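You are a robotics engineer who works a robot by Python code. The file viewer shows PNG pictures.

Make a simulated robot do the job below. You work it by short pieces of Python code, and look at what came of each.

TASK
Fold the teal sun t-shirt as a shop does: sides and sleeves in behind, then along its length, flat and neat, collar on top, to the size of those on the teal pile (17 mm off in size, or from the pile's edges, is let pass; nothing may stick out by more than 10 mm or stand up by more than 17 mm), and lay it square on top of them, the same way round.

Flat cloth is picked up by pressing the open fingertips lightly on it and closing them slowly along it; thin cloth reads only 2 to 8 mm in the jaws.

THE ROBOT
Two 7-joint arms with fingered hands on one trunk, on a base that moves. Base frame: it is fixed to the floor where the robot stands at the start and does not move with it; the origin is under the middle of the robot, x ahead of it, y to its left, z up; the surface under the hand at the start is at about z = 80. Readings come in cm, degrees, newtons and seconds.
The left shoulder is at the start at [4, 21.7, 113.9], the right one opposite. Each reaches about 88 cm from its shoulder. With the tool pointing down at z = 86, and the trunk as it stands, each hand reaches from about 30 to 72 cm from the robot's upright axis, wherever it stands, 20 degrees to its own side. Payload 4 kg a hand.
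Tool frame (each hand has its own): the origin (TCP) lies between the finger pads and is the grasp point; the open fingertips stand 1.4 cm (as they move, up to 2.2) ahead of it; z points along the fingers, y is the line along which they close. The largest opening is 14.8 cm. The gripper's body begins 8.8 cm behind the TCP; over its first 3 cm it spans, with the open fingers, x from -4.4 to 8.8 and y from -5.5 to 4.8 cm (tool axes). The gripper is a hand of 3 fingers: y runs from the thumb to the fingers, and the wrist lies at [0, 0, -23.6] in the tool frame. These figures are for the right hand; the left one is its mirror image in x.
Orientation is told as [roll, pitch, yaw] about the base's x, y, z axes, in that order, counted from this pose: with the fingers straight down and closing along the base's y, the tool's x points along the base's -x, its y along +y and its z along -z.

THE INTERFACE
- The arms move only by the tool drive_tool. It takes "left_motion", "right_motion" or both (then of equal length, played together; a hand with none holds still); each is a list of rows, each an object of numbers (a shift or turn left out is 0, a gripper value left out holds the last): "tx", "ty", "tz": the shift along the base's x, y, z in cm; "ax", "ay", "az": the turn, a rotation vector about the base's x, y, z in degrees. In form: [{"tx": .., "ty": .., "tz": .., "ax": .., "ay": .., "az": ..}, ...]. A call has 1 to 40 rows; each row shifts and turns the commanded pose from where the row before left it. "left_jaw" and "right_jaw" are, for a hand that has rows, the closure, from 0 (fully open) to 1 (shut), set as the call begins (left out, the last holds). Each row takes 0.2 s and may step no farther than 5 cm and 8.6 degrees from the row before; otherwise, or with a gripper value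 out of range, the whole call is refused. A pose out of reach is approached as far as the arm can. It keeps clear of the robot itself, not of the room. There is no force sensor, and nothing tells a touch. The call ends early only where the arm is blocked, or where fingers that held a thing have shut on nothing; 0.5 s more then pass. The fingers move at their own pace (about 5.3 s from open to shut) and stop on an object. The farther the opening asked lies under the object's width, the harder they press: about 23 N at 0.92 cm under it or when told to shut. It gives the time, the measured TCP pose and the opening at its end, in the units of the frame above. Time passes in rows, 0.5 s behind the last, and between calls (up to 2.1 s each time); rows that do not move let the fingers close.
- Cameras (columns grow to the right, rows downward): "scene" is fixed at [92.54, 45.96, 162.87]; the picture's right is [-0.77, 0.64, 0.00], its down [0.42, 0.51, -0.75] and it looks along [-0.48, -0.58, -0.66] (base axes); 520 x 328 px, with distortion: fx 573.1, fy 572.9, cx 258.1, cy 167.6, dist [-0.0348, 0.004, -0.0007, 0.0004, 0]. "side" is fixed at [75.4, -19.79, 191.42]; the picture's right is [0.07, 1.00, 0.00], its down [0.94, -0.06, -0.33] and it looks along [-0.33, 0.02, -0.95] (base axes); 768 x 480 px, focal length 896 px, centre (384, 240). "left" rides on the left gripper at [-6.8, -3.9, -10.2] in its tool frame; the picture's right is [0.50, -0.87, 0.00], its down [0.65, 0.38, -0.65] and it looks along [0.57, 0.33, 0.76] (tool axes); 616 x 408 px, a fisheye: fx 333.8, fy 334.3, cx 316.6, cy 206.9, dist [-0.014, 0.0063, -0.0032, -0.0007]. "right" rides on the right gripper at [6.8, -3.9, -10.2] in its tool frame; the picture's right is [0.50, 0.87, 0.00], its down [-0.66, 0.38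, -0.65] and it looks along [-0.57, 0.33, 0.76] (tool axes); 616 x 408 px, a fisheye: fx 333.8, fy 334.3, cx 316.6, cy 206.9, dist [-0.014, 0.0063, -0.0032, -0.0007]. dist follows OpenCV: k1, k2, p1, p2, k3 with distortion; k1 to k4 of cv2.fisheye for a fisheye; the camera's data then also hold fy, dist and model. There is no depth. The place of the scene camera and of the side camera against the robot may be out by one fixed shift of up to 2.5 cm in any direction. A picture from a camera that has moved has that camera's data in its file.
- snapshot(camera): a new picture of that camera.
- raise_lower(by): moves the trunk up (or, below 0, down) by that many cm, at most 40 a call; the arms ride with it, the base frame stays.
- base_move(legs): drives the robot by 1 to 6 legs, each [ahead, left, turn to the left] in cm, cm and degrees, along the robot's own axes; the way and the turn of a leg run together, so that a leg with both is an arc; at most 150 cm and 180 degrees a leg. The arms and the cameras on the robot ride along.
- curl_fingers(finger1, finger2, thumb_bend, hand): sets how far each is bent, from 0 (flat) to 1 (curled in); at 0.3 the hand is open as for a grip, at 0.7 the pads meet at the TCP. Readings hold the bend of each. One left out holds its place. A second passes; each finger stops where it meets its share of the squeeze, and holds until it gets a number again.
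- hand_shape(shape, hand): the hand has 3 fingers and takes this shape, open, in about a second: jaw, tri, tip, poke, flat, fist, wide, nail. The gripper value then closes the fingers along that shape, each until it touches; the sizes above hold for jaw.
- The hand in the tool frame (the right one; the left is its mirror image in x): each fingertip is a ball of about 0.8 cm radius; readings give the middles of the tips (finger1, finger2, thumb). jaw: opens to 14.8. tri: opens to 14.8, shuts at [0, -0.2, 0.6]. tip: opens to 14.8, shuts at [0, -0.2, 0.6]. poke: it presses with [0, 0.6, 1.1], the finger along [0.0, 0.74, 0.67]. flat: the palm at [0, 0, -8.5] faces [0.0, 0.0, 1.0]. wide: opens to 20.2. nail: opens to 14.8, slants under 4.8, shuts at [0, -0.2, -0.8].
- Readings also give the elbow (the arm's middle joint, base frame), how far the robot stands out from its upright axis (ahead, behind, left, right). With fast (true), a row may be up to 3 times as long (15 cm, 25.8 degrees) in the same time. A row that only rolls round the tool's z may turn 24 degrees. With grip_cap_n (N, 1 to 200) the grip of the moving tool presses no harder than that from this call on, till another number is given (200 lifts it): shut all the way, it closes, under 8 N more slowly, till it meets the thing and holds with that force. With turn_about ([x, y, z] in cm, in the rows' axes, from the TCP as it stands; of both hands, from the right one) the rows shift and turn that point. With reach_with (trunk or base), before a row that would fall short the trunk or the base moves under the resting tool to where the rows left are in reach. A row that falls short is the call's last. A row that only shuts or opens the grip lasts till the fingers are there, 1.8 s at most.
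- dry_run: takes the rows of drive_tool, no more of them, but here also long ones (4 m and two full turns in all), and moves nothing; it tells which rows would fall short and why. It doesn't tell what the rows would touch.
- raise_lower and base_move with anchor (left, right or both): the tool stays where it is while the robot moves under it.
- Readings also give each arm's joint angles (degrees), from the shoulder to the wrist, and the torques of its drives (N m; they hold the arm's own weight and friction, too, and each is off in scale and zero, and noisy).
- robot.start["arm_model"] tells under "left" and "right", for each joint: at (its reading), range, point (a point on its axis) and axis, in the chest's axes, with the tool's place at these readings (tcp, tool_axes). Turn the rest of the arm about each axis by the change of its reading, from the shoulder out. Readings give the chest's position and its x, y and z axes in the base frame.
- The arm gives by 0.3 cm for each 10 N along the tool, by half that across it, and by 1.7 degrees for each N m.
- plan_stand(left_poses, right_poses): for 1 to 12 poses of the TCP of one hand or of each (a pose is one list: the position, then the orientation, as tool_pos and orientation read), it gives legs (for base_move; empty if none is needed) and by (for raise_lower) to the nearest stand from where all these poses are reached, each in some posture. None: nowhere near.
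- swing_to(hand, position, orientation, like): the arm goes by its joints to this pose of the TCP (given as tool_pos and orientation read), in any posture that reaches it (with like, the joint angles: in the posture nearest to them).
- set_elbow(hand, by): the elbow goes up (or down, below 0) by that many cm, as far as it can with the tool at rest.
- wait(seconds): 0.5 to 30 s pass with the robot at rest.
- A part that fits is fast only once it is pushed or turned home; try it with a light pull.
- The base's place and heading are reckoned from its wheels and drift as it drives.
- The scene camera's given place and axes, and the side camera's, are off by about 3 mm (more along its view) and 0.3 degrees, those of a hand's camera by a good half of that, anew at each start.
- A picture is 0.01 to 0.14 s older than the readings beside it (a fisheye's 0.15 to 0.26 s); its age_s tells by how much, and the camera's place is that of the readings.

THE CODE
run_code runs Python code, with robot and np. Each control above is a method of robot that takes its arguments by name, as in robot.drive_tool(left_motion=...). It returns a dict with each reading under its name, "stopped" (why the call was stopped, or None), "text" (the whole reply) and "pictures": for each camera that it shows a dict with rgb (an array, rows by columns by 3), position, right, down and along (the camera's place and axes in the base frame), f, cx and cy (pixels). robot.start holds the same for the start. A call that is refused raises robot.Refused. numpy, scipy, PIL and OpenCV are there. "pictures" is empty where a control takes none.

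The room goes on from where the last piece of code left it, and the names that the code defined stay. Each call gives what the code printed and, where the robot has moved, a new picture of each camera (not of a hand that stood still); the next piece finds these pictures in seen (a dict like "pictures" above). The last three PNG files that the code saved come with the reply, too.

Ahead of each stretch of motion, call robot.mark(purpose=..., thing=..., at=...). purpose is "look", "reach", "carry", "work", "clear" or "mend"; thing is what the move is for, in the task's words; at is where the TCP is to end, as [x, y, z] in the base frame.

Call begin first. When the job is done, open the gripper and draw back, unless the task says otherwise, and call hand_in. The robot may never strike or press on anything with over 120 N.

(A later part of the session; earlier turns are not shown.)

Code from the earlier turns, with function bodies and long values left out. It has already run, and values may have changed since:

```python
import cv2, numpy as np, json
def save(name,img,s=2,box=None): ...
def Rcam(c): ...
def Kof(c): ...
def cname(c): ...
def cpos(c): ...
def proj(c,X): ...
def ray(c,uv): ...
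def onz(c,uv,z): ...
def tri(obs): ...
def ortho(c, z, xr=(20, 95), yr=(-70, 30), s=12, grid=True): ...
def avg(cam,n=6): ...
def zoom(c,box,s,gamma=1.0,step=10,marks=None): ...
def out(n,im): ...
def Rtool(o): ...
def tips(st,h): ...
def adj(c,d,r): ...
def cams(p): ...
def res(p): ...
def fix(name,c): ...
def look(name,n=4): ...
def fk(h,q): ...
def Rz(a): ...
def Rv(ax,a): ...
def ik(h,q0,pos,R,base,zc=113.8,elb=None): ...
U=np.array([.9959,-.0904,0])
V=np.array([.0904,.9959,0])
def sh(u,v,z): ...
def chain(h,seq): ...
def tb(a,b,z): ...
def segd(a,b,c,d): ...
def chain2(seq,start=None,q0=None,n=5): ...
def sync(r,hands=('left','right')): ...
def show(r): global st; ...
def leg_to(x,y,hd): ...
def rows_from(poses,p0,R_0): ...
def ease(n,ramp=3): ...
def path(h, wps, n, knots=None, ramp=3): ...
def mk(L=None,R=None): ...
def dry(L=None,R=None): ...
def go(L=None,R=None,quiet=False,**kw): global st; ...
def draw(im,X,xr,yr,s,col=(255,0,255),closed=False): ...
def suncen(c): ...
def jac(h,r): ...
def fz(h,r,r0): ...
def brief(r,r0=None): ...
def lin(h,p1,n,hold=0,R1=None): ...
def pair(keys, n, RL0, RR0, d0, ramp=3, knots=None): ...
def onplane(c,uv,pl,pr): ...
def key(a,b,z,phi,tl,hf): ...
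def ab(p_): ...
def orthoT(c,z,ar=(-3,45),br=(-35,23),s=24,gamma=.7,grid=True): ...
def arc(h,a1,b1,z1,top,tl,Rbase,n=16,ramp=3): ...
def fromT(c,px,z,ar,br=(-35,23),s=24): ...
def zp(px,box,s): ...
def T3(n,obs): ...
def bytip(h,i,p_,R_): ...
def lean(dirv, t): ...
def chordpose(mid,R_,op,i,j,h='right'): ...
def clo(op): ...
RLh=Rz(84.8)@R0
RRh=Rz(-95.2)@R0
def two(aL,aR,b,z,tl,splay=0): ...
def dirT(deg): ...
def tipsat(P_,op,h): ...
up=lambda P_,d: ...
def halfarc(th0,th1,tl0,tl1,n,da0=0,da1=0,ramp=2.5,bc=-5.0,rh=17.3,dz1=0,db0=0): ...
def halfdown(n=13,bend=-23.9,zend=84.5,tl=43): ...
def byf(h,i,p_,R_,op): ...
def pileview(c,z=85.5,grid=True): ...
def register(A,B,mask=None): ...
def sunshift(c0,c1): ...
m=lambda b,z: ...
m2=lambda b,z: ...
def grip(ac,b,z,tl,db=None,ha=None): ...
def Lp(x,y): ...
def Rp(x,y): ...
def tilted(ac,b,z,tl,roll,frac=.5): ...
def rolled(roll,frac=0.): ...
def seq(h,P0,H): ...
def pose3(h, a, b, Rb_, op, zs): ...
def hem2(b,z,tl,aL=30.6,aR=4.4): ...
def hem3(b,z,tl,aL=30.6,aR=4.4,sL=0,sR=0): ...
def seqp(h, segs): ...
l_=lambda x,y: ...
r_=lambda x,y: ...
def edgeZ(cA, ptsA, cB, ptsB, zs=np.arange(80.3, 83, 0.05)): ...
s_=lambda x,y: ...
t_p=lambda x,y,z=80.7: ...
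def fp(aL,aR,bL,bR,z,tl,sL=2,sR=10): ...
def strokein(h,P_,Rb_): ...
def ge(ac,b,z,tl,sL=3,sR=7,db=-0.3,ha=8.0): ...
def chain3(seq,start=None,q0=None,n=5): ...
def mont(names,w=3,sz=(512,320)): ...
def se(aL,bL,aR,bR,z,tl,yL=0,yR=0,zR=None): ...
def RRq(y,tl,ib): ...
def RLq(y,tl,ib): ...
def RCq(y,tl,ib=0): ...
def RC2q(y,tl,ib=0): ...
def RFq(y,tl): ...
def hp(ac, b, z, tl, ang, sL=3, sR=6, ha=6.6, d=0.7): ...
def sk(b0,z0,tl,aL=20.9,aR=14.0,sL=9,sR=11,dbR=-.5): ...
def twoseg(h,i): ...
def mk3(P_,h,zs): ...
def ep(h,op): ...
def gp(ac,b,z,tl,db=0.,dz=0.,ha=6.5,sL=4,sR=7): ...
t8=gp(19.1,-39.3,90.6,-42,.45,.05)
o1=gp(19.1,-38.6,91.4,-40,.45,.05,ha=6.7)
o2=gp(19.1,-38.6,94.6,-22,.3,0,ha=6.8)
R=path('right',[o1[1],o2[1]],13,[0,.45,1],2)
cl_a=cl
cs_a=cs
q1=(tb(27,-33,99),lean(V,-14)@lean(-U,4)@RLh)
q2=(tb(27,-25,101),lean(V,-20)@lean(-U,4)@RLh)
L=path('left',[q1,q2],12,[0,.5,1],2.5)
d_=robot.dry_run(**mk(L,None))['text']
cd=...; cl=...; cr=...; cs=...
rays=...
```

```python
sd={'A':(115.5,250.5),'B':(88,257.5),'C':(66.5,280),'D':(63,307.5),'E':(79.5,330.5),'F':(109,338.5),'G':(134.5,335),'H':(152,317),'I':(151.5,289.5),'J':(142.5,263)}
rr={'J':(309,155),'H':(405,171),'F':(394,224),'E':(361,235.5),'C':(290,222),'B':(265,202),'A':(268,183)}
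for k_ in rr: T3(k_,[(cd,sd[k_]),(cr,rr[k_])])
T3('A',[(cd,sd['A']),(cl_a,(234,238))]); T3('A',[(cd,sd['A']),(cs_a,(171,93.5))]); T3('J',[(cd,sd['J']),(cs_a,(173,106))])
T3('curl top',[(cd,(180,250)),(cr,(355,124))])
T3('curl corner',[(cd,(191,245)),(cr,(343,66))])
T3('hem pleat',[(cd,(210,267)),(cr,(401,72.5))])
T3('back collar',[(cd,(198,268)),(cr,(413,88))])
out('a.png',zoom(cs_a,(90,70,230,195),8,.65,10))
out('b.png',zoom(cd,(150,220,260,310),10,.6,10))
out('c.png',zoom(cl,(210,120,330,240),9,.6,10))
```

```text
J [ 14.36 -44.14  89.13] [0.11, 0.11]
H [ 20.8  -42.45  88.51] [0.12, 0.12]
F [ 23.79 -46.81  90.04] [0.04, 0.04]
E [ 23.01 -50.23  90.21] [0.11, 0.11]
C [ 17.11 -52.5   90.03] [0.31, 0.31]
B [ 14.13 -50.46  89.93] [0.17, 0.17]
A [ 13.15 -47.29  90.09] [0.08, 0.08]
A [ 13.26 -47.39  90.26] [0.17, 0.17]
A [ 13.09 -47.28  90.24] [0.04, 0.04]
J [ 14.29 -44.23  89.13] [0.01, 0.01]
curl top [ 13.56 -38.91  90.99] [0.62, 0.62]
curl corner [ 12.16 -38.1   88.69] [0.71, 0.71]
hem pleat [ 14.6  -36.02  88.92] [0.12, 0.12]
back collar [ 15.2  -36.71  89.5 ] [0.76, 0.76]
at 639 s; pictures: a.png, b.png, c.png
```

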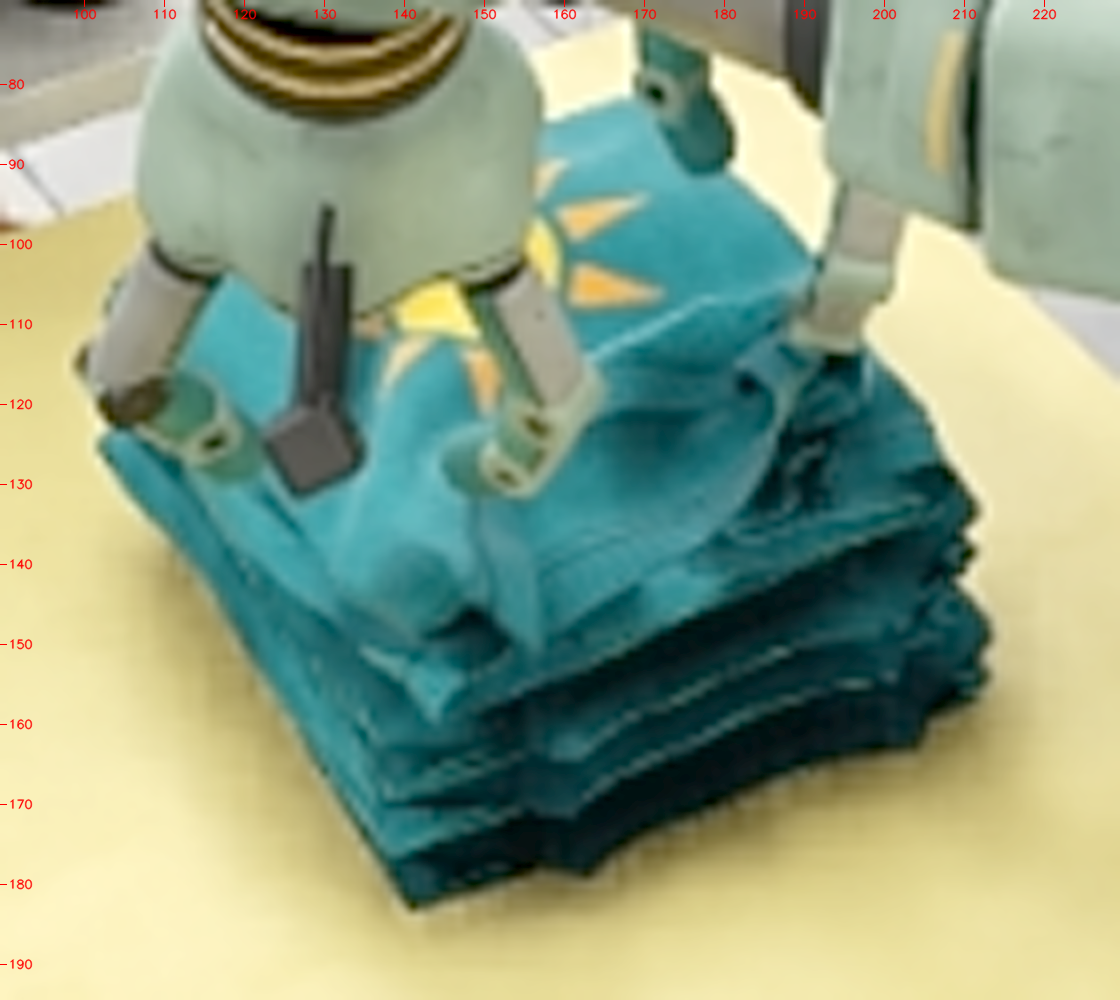

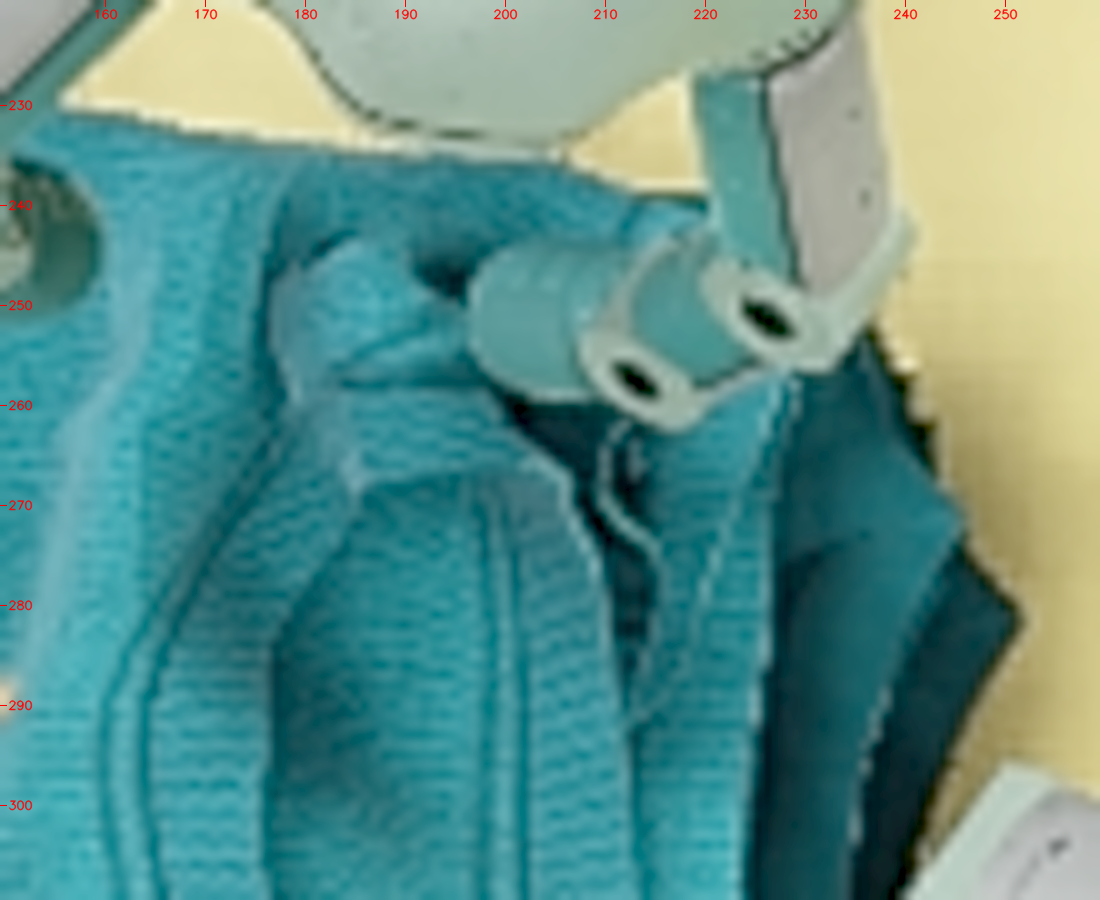

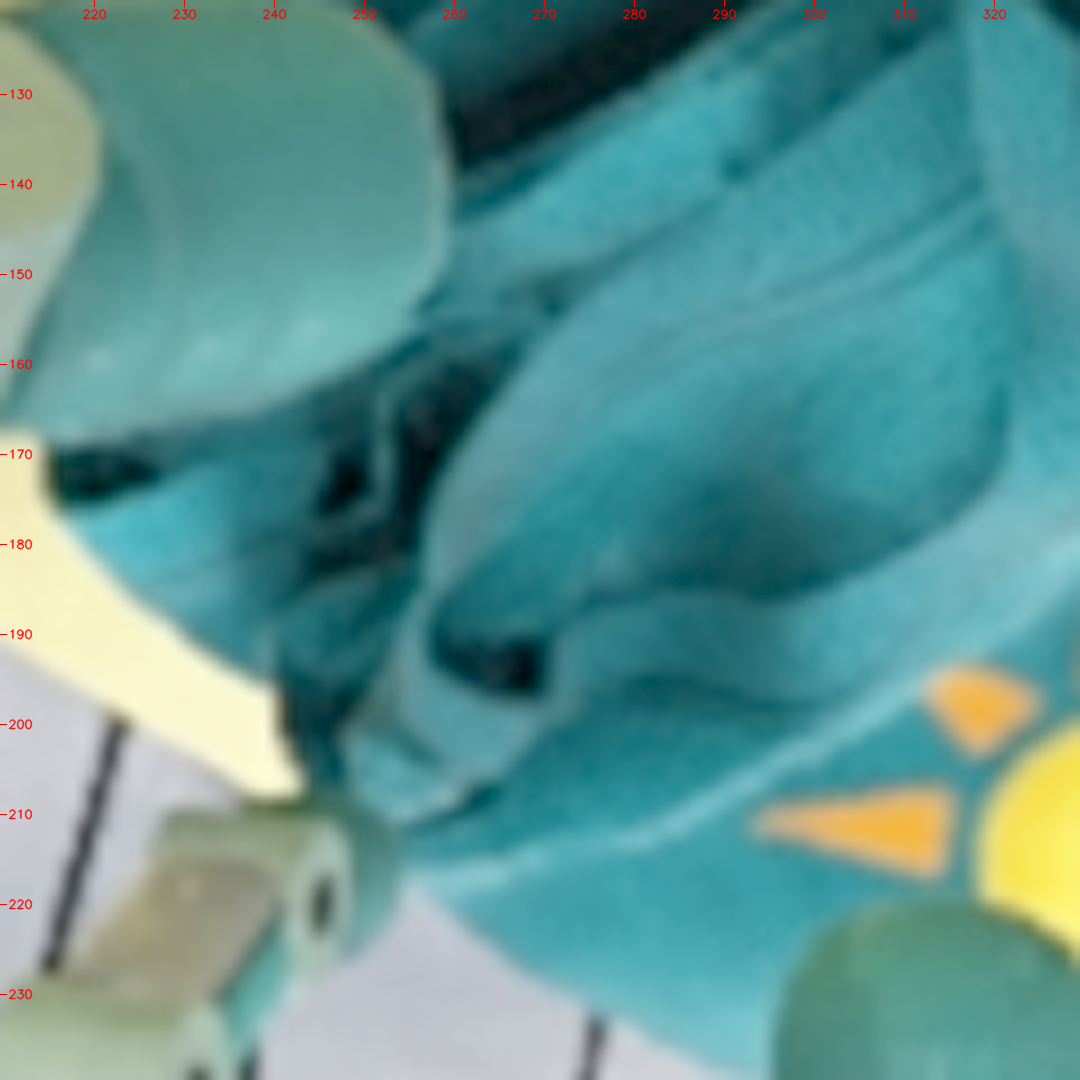

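```python
OPF=5.0
def f1(a,b,z,tl,s=4): return byf('right',1,tb(a,b,z),lean(V,tl)@lean(U,s)@RRh,OPF)
g1=f1(13.6,-42.2,92.3,12); g2=f1(13.4,-41.7,89.9,20); g3=f1(13.3,-38.8,89.7,20); g4=f1(13.1,-36.6,89.3,20)
for g_ in (g1,g2,g3,g4): print(tipsat(g_,OPF,'right').round(1).tolist())
R=seqp('right',[([g1,g2],11,[0,.7,1],2.5),([g3,g4],11,[0,.55,1],2)])
d_=robot.dry_run(**mk(None,R))['text']; print(d_[:300])
if d_.startswith('every'):
    robot.mark(purpose='work',thing='teal sun t-shirt: smooth the near shoulder flat',at=g4[0].round(1).tolist())
    r=go(None,R)
    cs=look('scene',4); cd=look('side',4); cl=look('left'); cr=look('right',4)
    out('c.png',zoom(cl,(190,40,440,260),4.4,.6,20))
    out('a.png',zoom(cd,(40,210,270,400),5,.65,10))
    out('b.png',zoom(cr,(200,60,520,330),3.4,.6,20))
```

```text
[[13.6, -36.6, 93.5], [13.6, -42.2, 92.3], [8.7, -39.3, 92.6]]
[[13.4, -36.3, 91.9], [13.4, -41.7, 89.9], [8.5, -38.9, 90.6]]
[[13.3, -33.4, 91.7], [13.3, -38.8, 89.7], [8.4, -36.0, 90.4]]
[[13.1, -31.2, 91.3], [13.1, -36.6, 89.3], [8.2, -33.8, 90.0]]
every row is in reach
right fingertips at the last pose, as now bent (base frame): [[39.6, -32.1, 91.3], [39.0, -37.5, 89.3], [34.4, -34.2, 90.0]]
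t 643.4 stopped None base [-4.01, -30.22, -15.1] chest z 114.36
  left [53.93, -27.13, 101.0] [3.7, 20.1, 84.9] cmd [ 53.98 -27.34 101.  ] open 5.03 bend [0.56, 0.56, 0.57]
    q [100.7, 41.2, -90.9, 86.3, -98.3, 98.6, 24.4] tq [10.49, -1.55, 11.22, -0.96, 0.47, 0.0, -0.2] elb [39.4, 3.3, 119.9]
    tips [[-3.0, 1.74, 0.54], [2.91, 1.67, 0.49], [-0.03, -3.29, 0.58]] z [ 99.57 101.64 100.25]
  right [37.58, -34.85, 90.77] [3.9, 19.7, -95.5] cmd [ 37.64 -34.97  90.73] open 4.96 bend [0.56, 0.56, 0.57]
    q [84.8, 17.9, -86.0, 112.8, -122.1, 88.1, -119.9] tq [15.22, -0.26, 6.33, 0.82, 0.05, -0.41, -0.18] elb [26.6, -69.3, 111.4]
    tips [[2.9, 1.68, 0.62], [-2.9, 1.74, 0.61], [-0.09, -3.28, 0.6]] z [91.27 89.33 89.97]
at 644 s; pictures: scene, right, side, c.png, a.png, b.png
```

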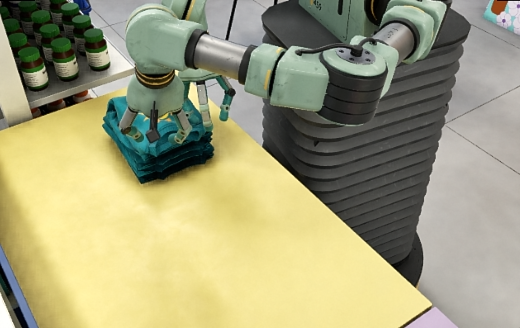

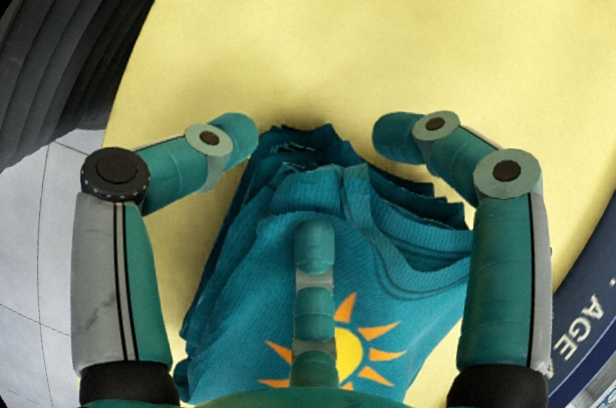

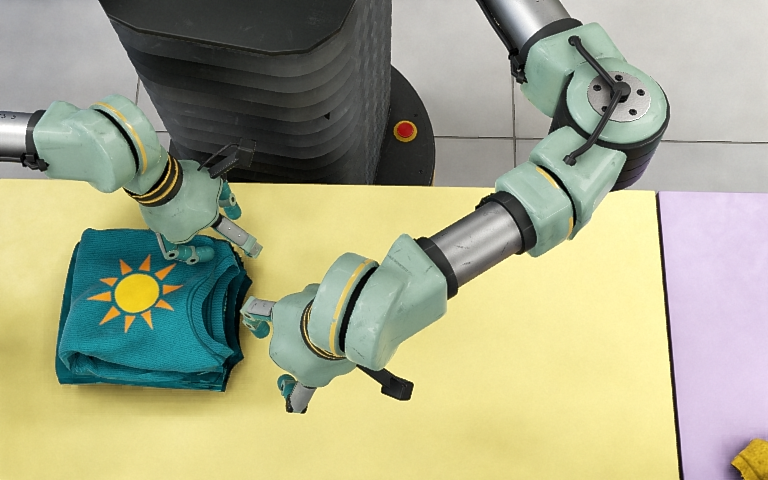

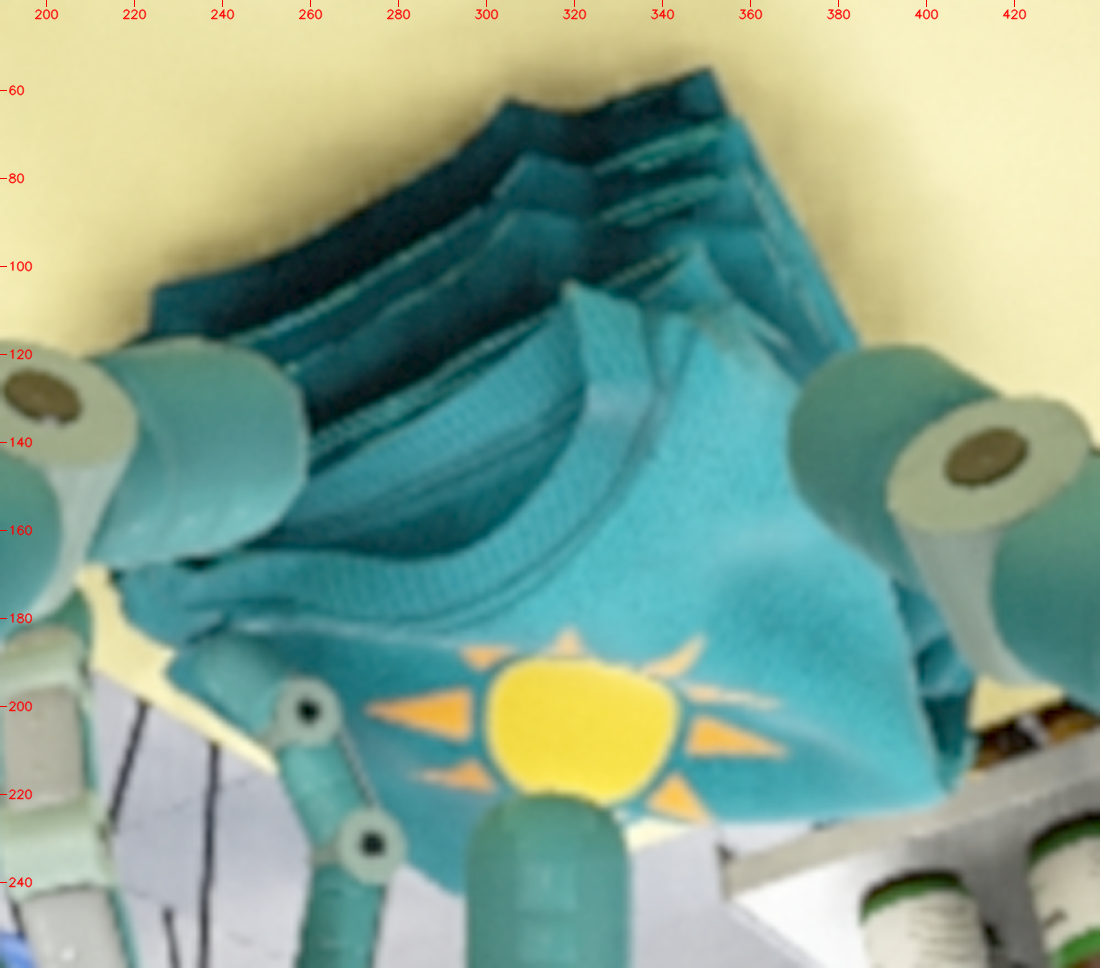

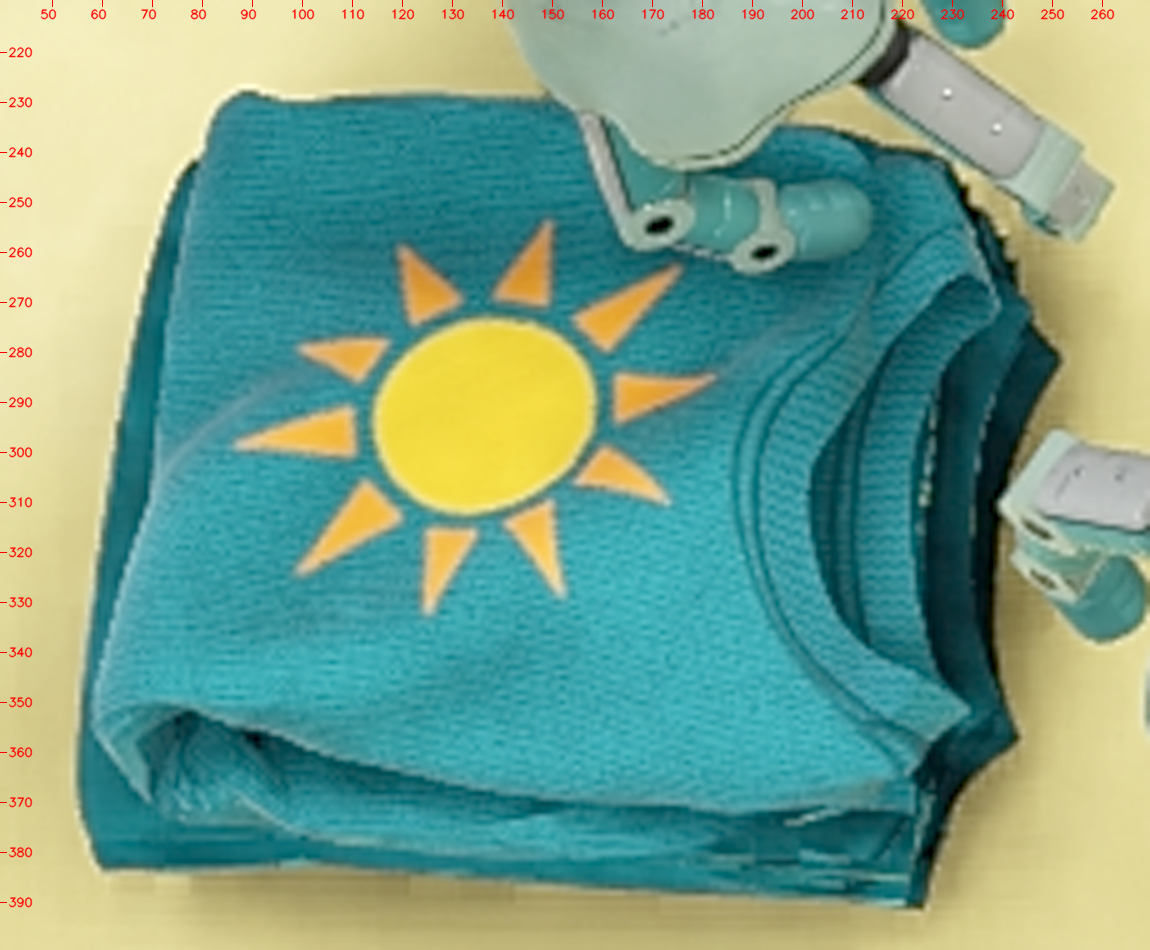

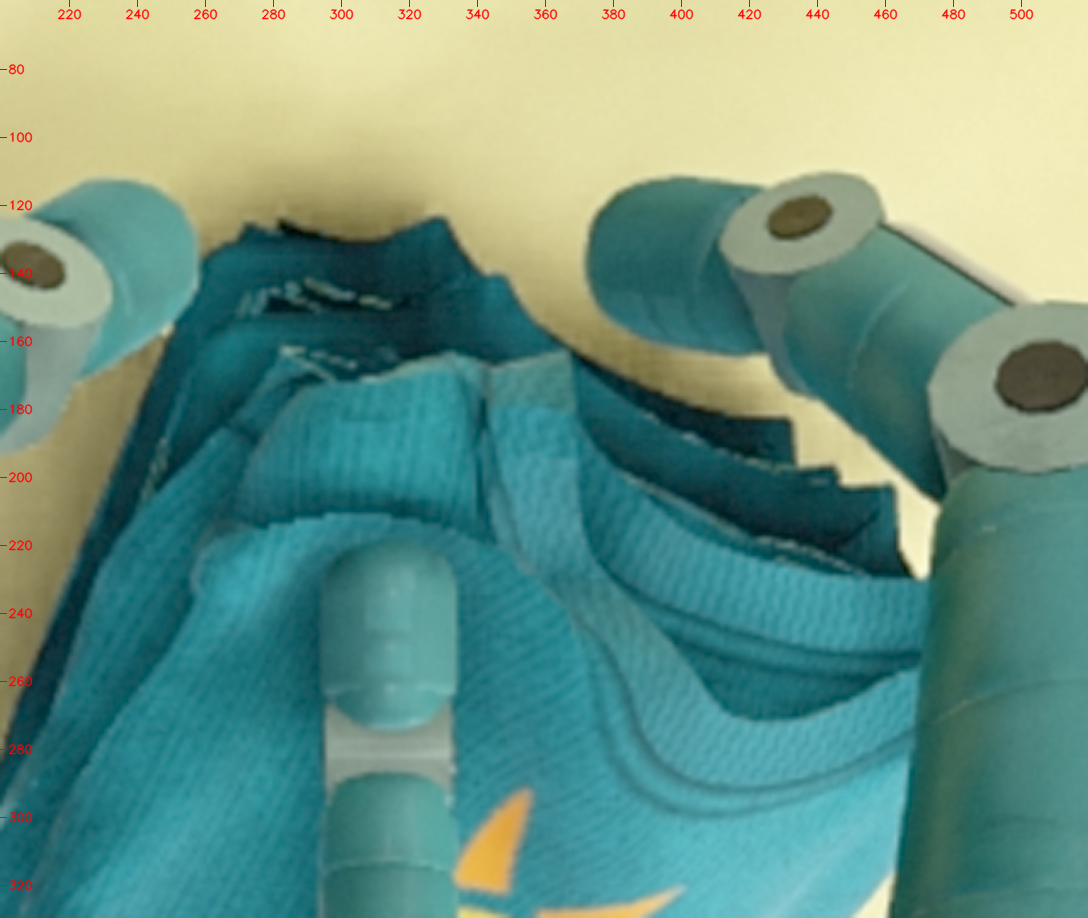

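```python
g5=f1(13.2,-38.7,89.3,20)
robot.mark(purpose='mend',thing='teal sun t-shirt: top layer back toward the fold',at=g5[0].round(1).tolist())
r=go(None,path('right',[g5],7,None,2))
cs=look('scene',4); cd=look('side',4); cl=look('left'); cr=look('right',4)
out('c.png',zoom(cl,(190,40,440,260),4.4,.6,20))
out('a.png',zoom(cd,(40,210,270,400),5,.65,10))
out('b.png',zoom(cs,(90,70,230,195),8,.65,10))
```

```text
t 645.4 stopped None base [-4.01, -30.22, -15.1] chest z 114.36
  left [53.92, -27.15, 101.0] [3.7, 20.1, 84.9] cmd [ 53.98 -27.34 101.  ] open 5.03 bend [0.56, 0.56, 0.57]
    q [100.7, 41.2, -90.9, 86.3, -98.3, 98.6, 24.4] tq [10.85, -1.72, 11.0, -1.18, 0.44, 0.0, -0.19] elb [39.4, 3.3, 119.9]
    tips [[-3.0, 1.74, 0.54], [2.91, 1.67, 0.49], [-0.03, -3.29, 0.58]] z [ 99.57 101.64 100.25]
  right [37.5, -36.91, 90.73] [3.9, 19.8, -95.5] cmd [ 37.54 -37.07  90.73] open 4.96 bend [0.56, 0.56, 0.57]
    q [84.8, 21.1, -86.1, 113.9, -121.1, 87.7, -121.9] tq [15.4, 0.51, 6.36, 0.68, 0.21, -0.29, -0.24] elb [25.6, -71.0, 111.5]
    tips [[2.9, 1.68, 0.62], [-2.9, 1.74, 0.61], [-0.09, -3.28, 0.6]] z [91.24 89.29 89.93]
at 645 s; pictures: scene, right, side, c.png, a.png, b.png
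```

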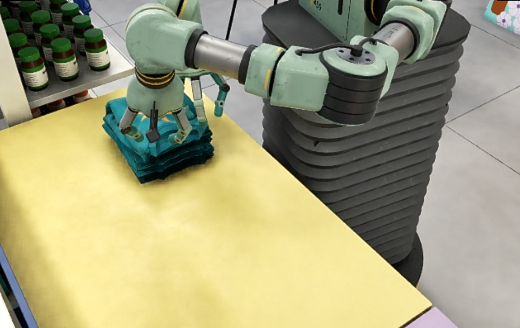

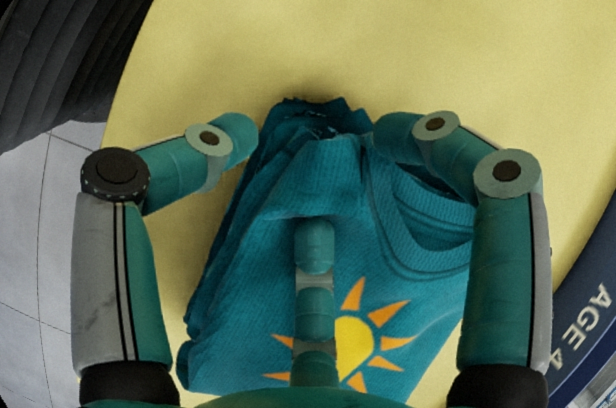

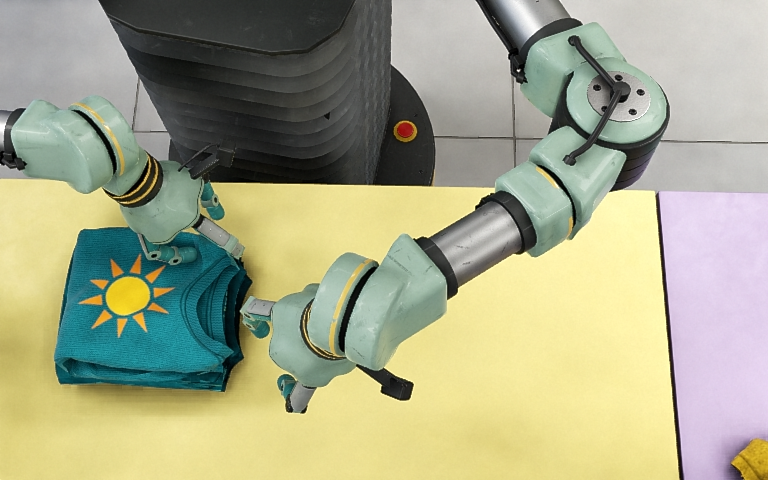

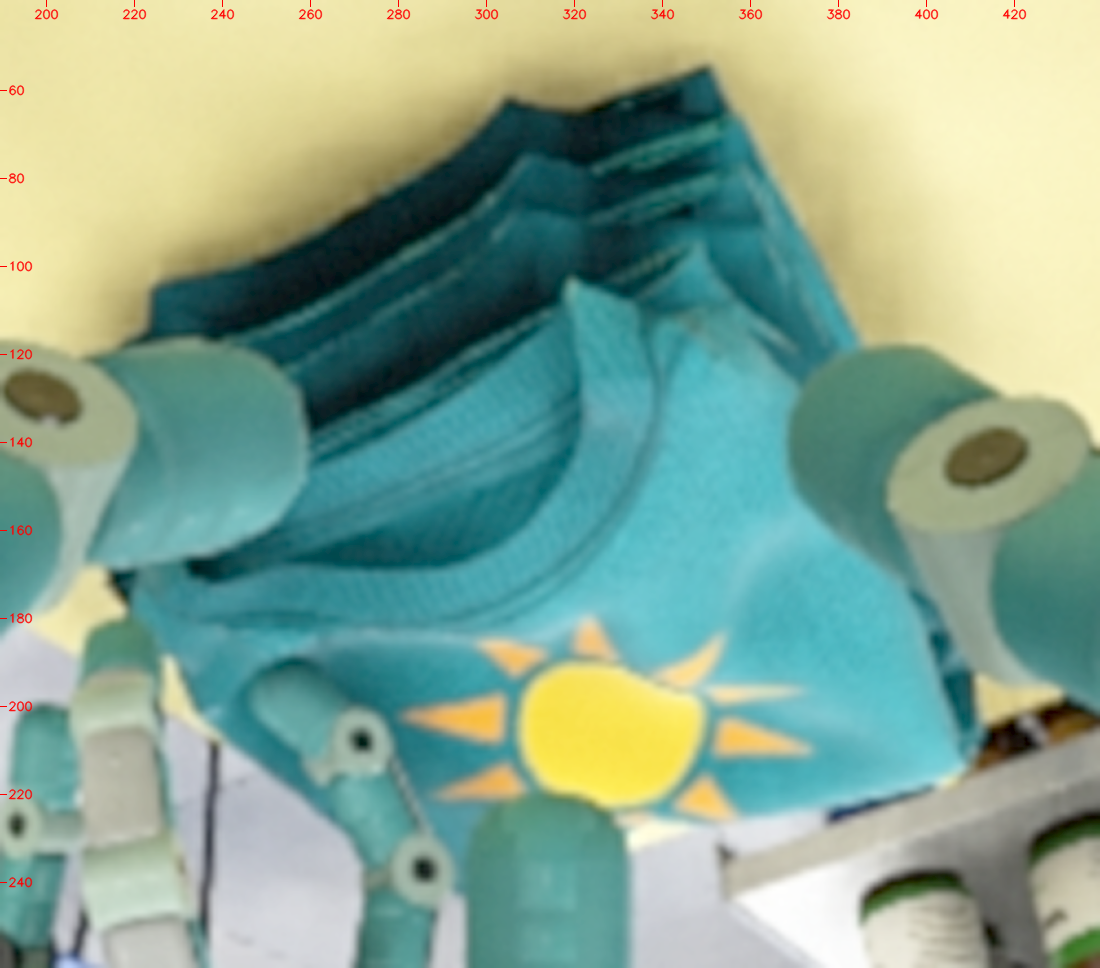

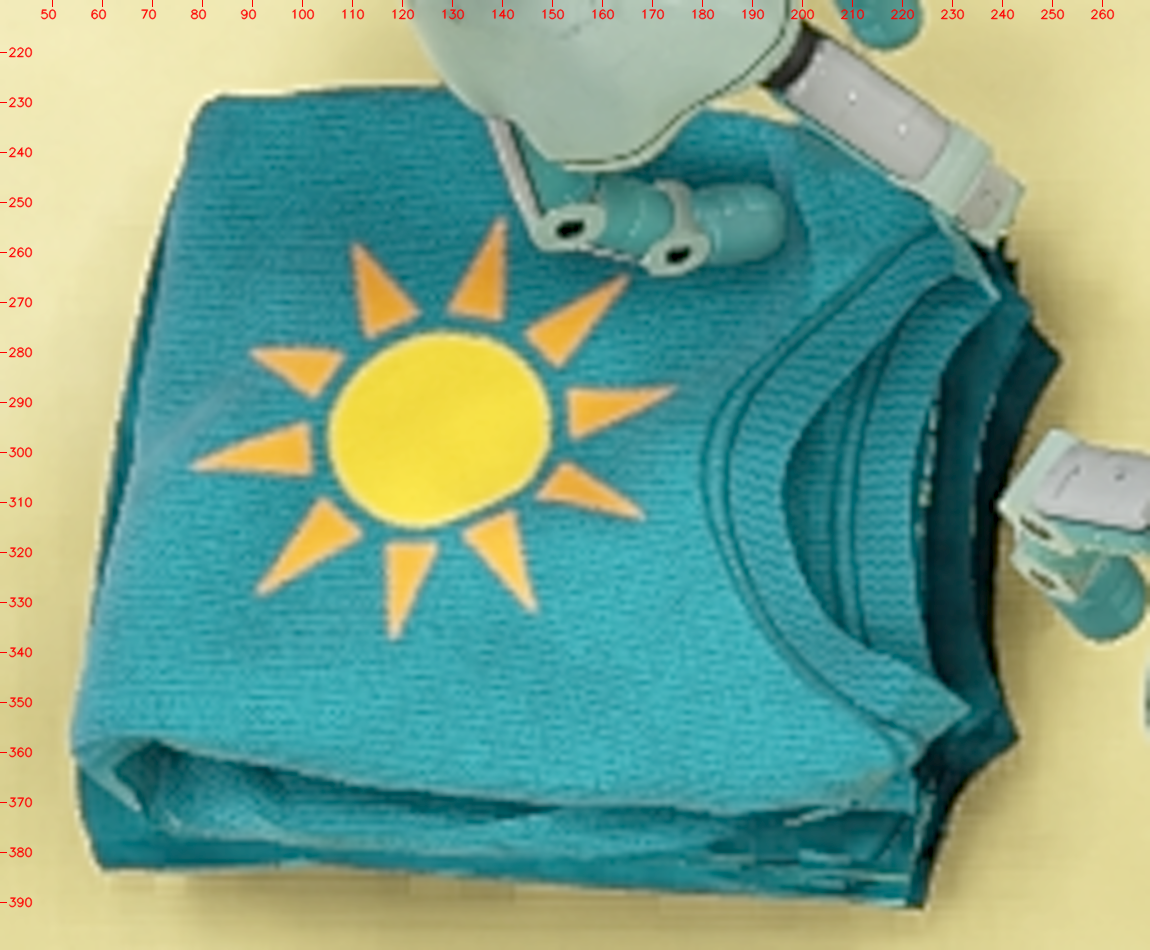

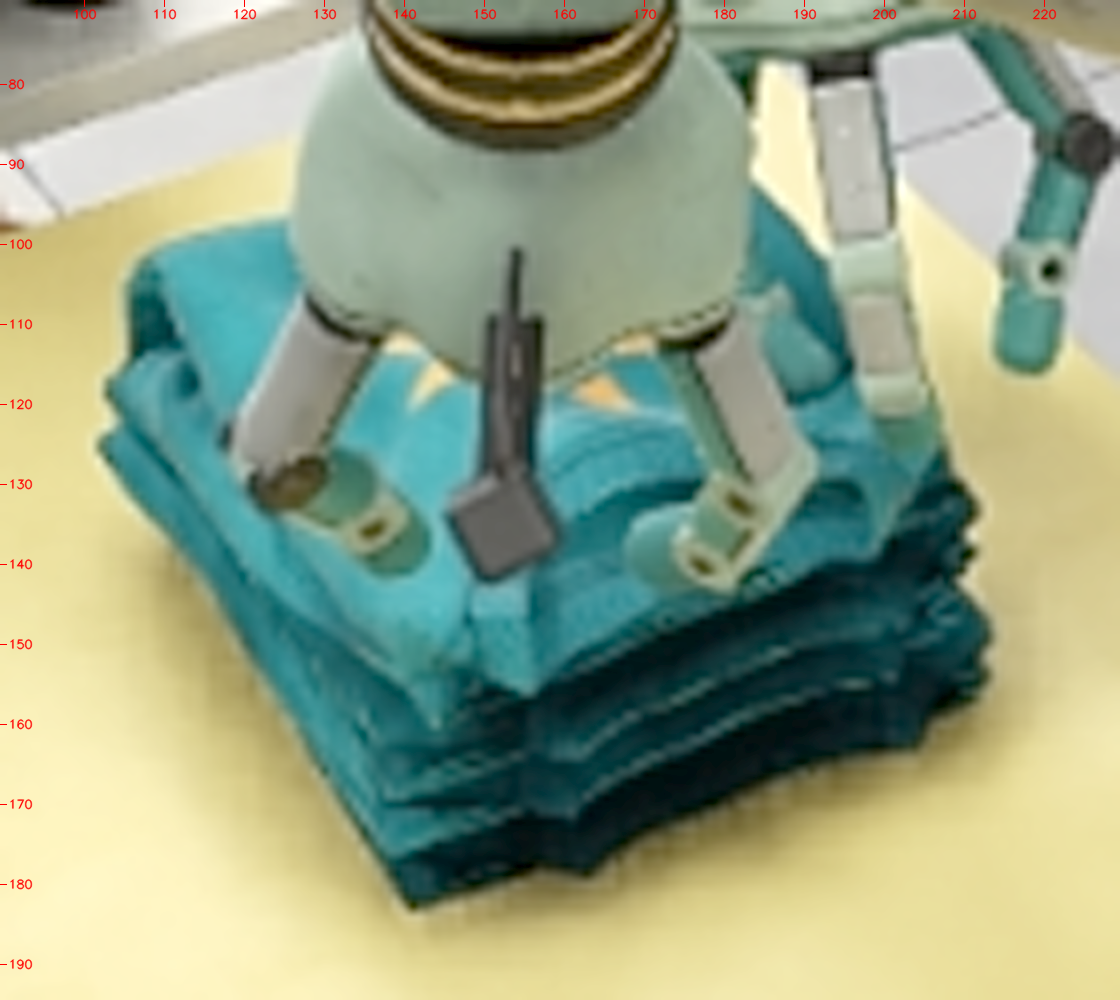

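```python
g6=f1(13.0,-39.2,93.0,16); g7=(tb(9.5,-44,98),lean(V,0)@lean(U,7)@RRh)
robot.mark(purpose='clear',thing='teal sun t-shirt',at=g7[0].round(1).tolist())
r=go(None,path('right',[g6,g7],11,[0,.4,1],2))
cs=look('scene',6); cd=look('side',6); cl=look('left',4); cr=look('right',4)
out('c.png',zoom(cl,(190,40,440,260),4.4,.6,20))
out('a.png',zoom(cd,(40,210,270,400),5,.65,10))
out('b.png',zoom(cr,(230,0,560,270),3.4,.6,20))
```

```text
t 648.0 stopped None base [-4.01, -30.22, -15.1] chest z 114.39
  left [53.91, -27.16, 101.01] [3.7, 20.1, 84.9] cmd [ 53.98 -27.34 101.  ] open 5.03 bend [0.56, 0.56, 0.57]
    q [100.7, 41.2, -90.9, 86.2, -98.3, 98.6, 24.4] tq [10.31, -1.92, 11.13, -1.22, 0.45, -0.02, -0.19] elb [39.4, 3.3, 119.9]
    tips [[-3.0, 1.74, 0.54], [2.91, 1.67, 0.49], [-0.03, -3.29, 0.58]] z [ 99.58 101.65 100.26]
  right [34.76, -44.47, 98.04] [7.1, 0.1, -95.4] cmd [ 34.83 -44.68  98.  ] open 4.96 bend [0.56, 0.56, 0.57]
    q [103.3, 21.9, -91.3, 119.6, -117.9, 104.9, -125.1] tq [15.19, 0.9, 5.86, -0.88, 0.12, 0.02, -0.28] elb [24.6, -71.3, 122.4]
    tips [[2.9, 1.68, 0.62], [-2.9, 1.74, 0.61], [-0.09, -3.28, 0.6]] z [97.64 97.64 97.04]
at 648 s; pictures: scene, right, side, c.png, a.png, b.png
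```

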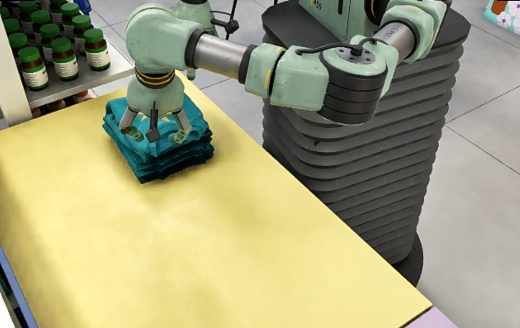

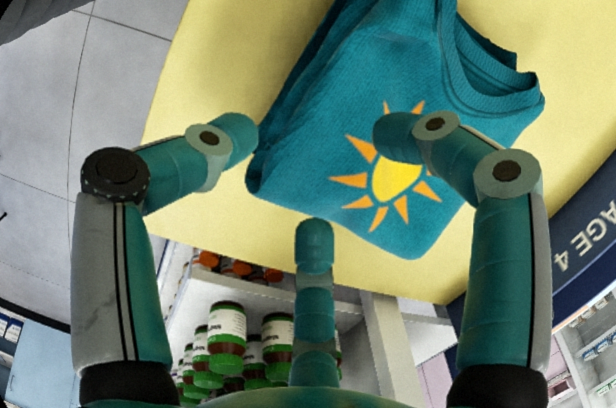

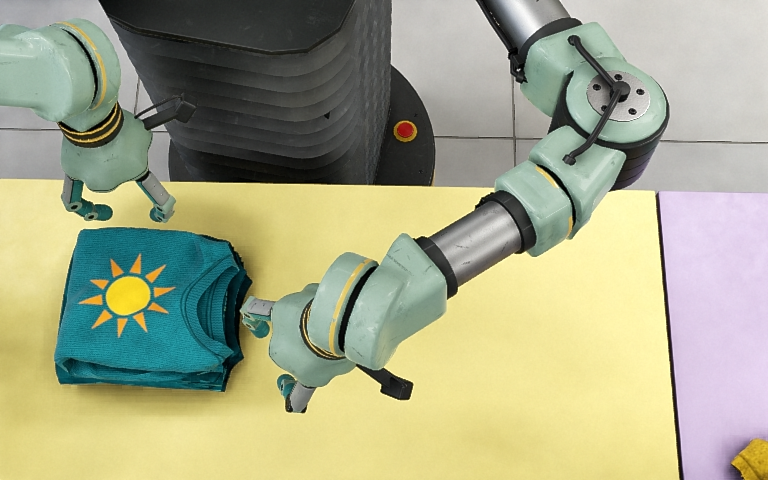

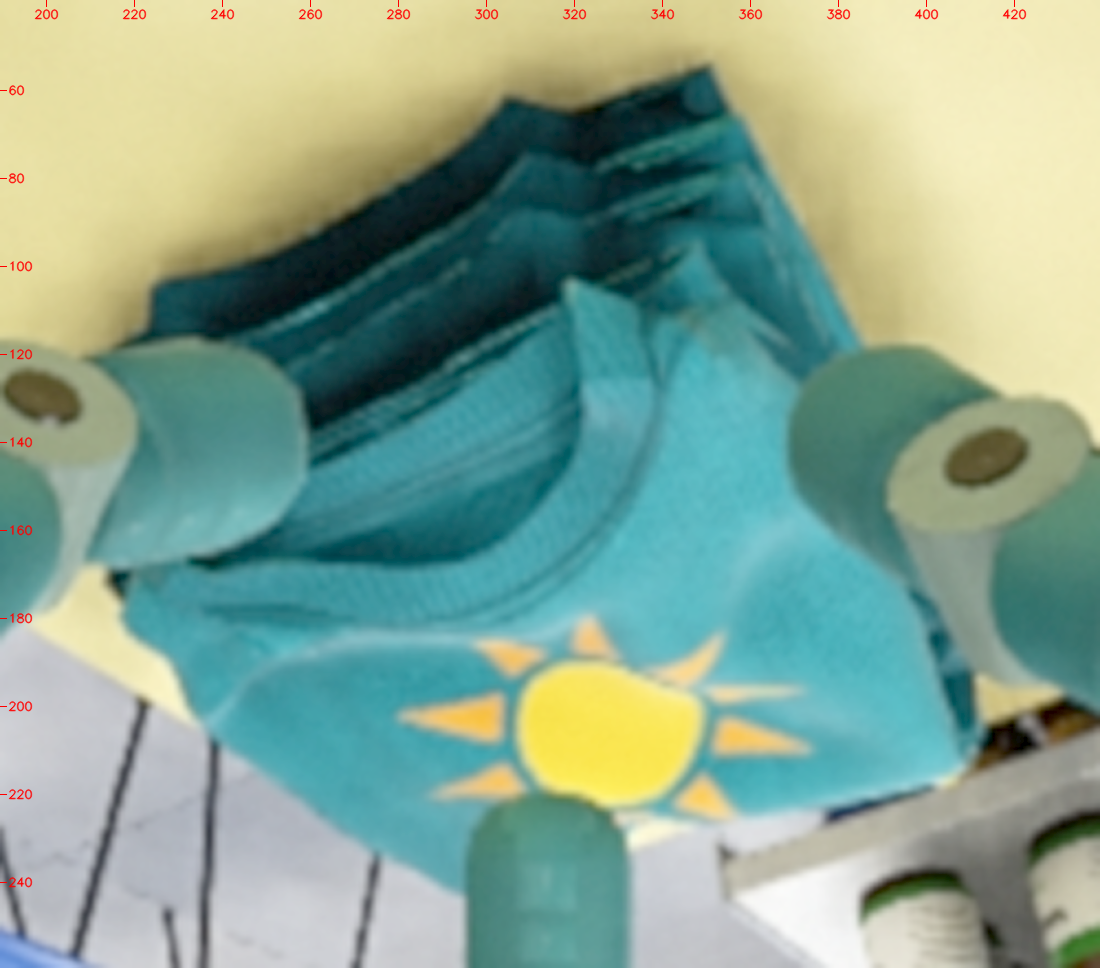

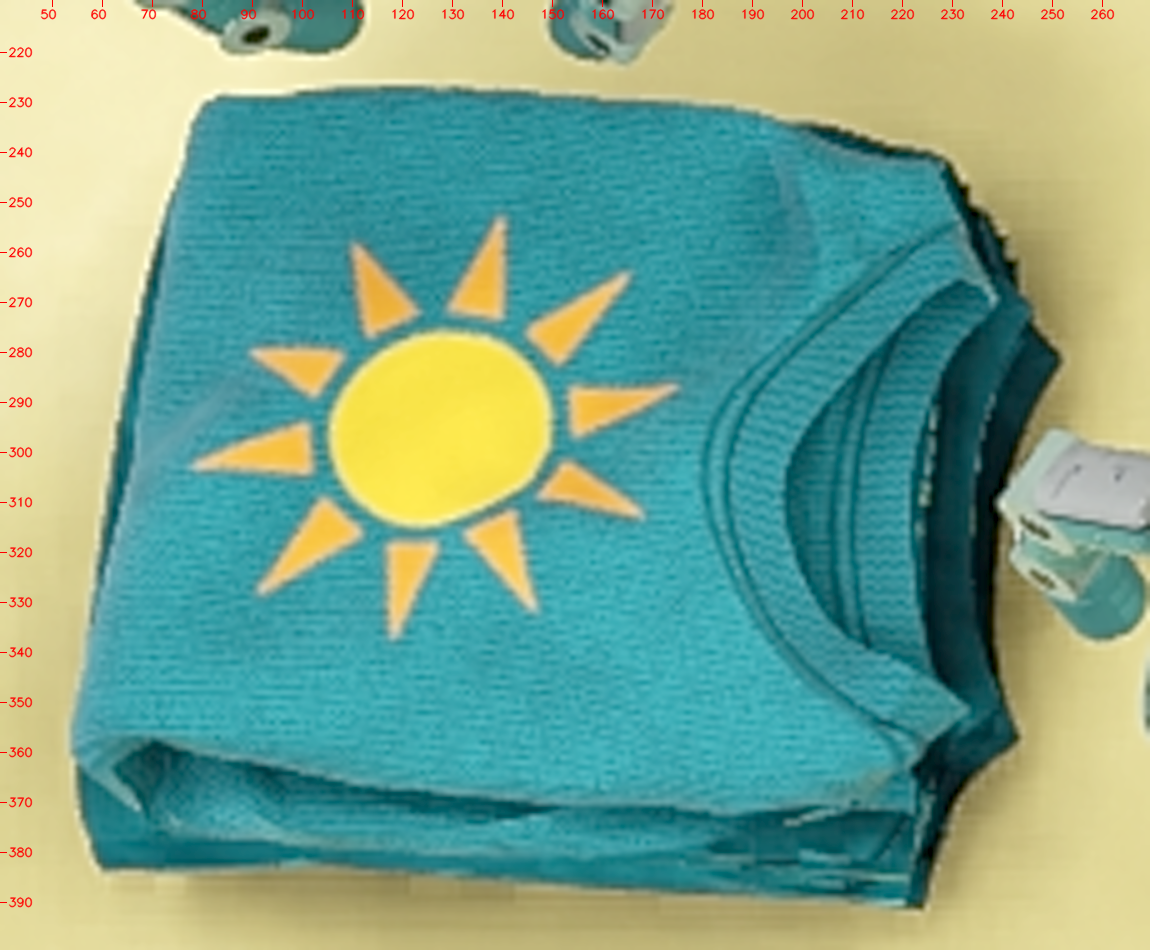

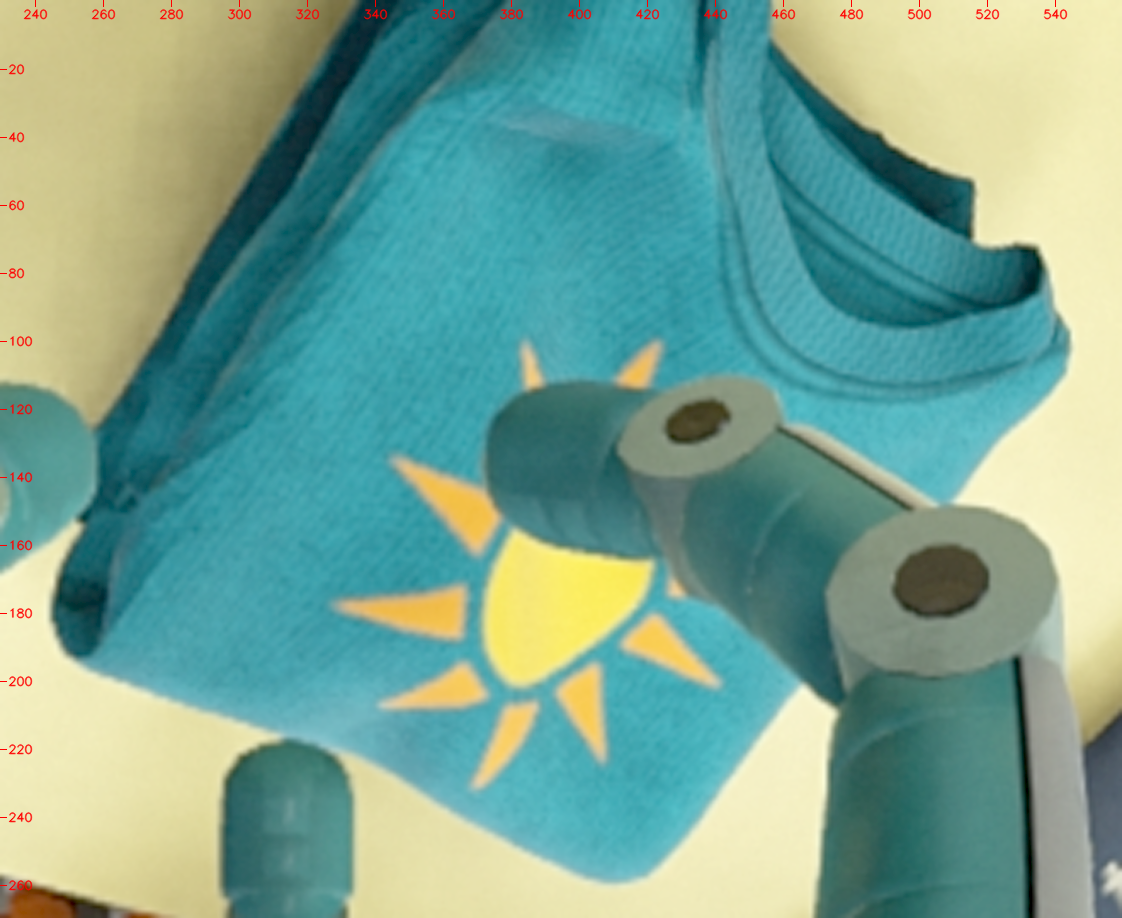

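```python
sd={'A':(140,252.5),'B':(110,257.5),'C':(89,280),'D':(77.5,303),'E':(91,328.5),'F':(118,338),'G':(147,332.5),'H':(168.5,313.5),'I':(175.5,287),'J':(166,263.5)}
rr={'J':(384,100),'I':(424,100),'A':(344.5,133.5),'B':(327,177.5),'C':(341,208),'D':(369,232),'E':(407.5,224.5),'F':(441.5,202)}
ll={'J':(280,202),'I':(298,185),'H':(323.5,179.5),'G':(354,183),'F':(373,196.5),'E':(375,210),'A':(288,220)}
for k_ in sd:
    ob=[(cd,sd[k_])]+([(cr,rr[k_])] if k_ in rr else [])+([(cl,ll[k_])] if k_ in ll else [])
    T3(k_,ob)
T3('far neck tip',[(cd,(233.5,352)),(cl,(319,103)),(cr,(534,73)),(cs,(155.5,156))])
T3('near neck tip',[(cd,(239,270)),(cs,(199,140))])
T3('fold far top',[(cd,(67,357)),(cs,(110,103))])
T3('fold near',[(cd,(81,231)),(cr,(252,192))])
T3('collar front',[(cd,(196.5,305)),(cr,(483,94)),(cl,(290,167))])
out('a.png',orthoT(cd,88.5,(5,33),(-60,-28),30))
```

```text
A [ 13.28 -44.66  89.92] [0.23, 0.14, 0.16]
B [ 13.95 -48.    90.24] [0.16, 0.16]
C [ 16.66 -50.28  89.89] [0.18, 0.18]
D [ 19.69 -51.    90.68] [0.2, 0.2]
E [ 22.64 -49.25  90.21] [0.23, 0.26, 0.05]
F [ 23.66 -46.    90.24] [0.24, 0.24, 0.01]
G [ 22.94 -42.54  90.  ] [0.02, 0.02]
H [ 20.59 -40.34  89.73] [0.01, 0.01]
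I [ 17.26 -40.38  88.85] [0.37, 0.16, 0.36]
J [ 14.41 -41.59  89.32] [0.25, 0.19, 0.1]
far neck tip [ 24.51 -33.07  87.5 ] [0.28, 0.09, 0.34, 0.09]
near neck tip [ 14.31 -32.97  87.02] [0.05, 0.05]
fold far top [ 26.02 -51.2   90.54] [0.1, 0.1]
fold near [ 10.25 -52.28  89.06] [0.15, 0.15]
collar front [ 19.4  -37.14  89.81] [0.1, 0.56, 0.61]
at 648 s; pictures: a.png
```

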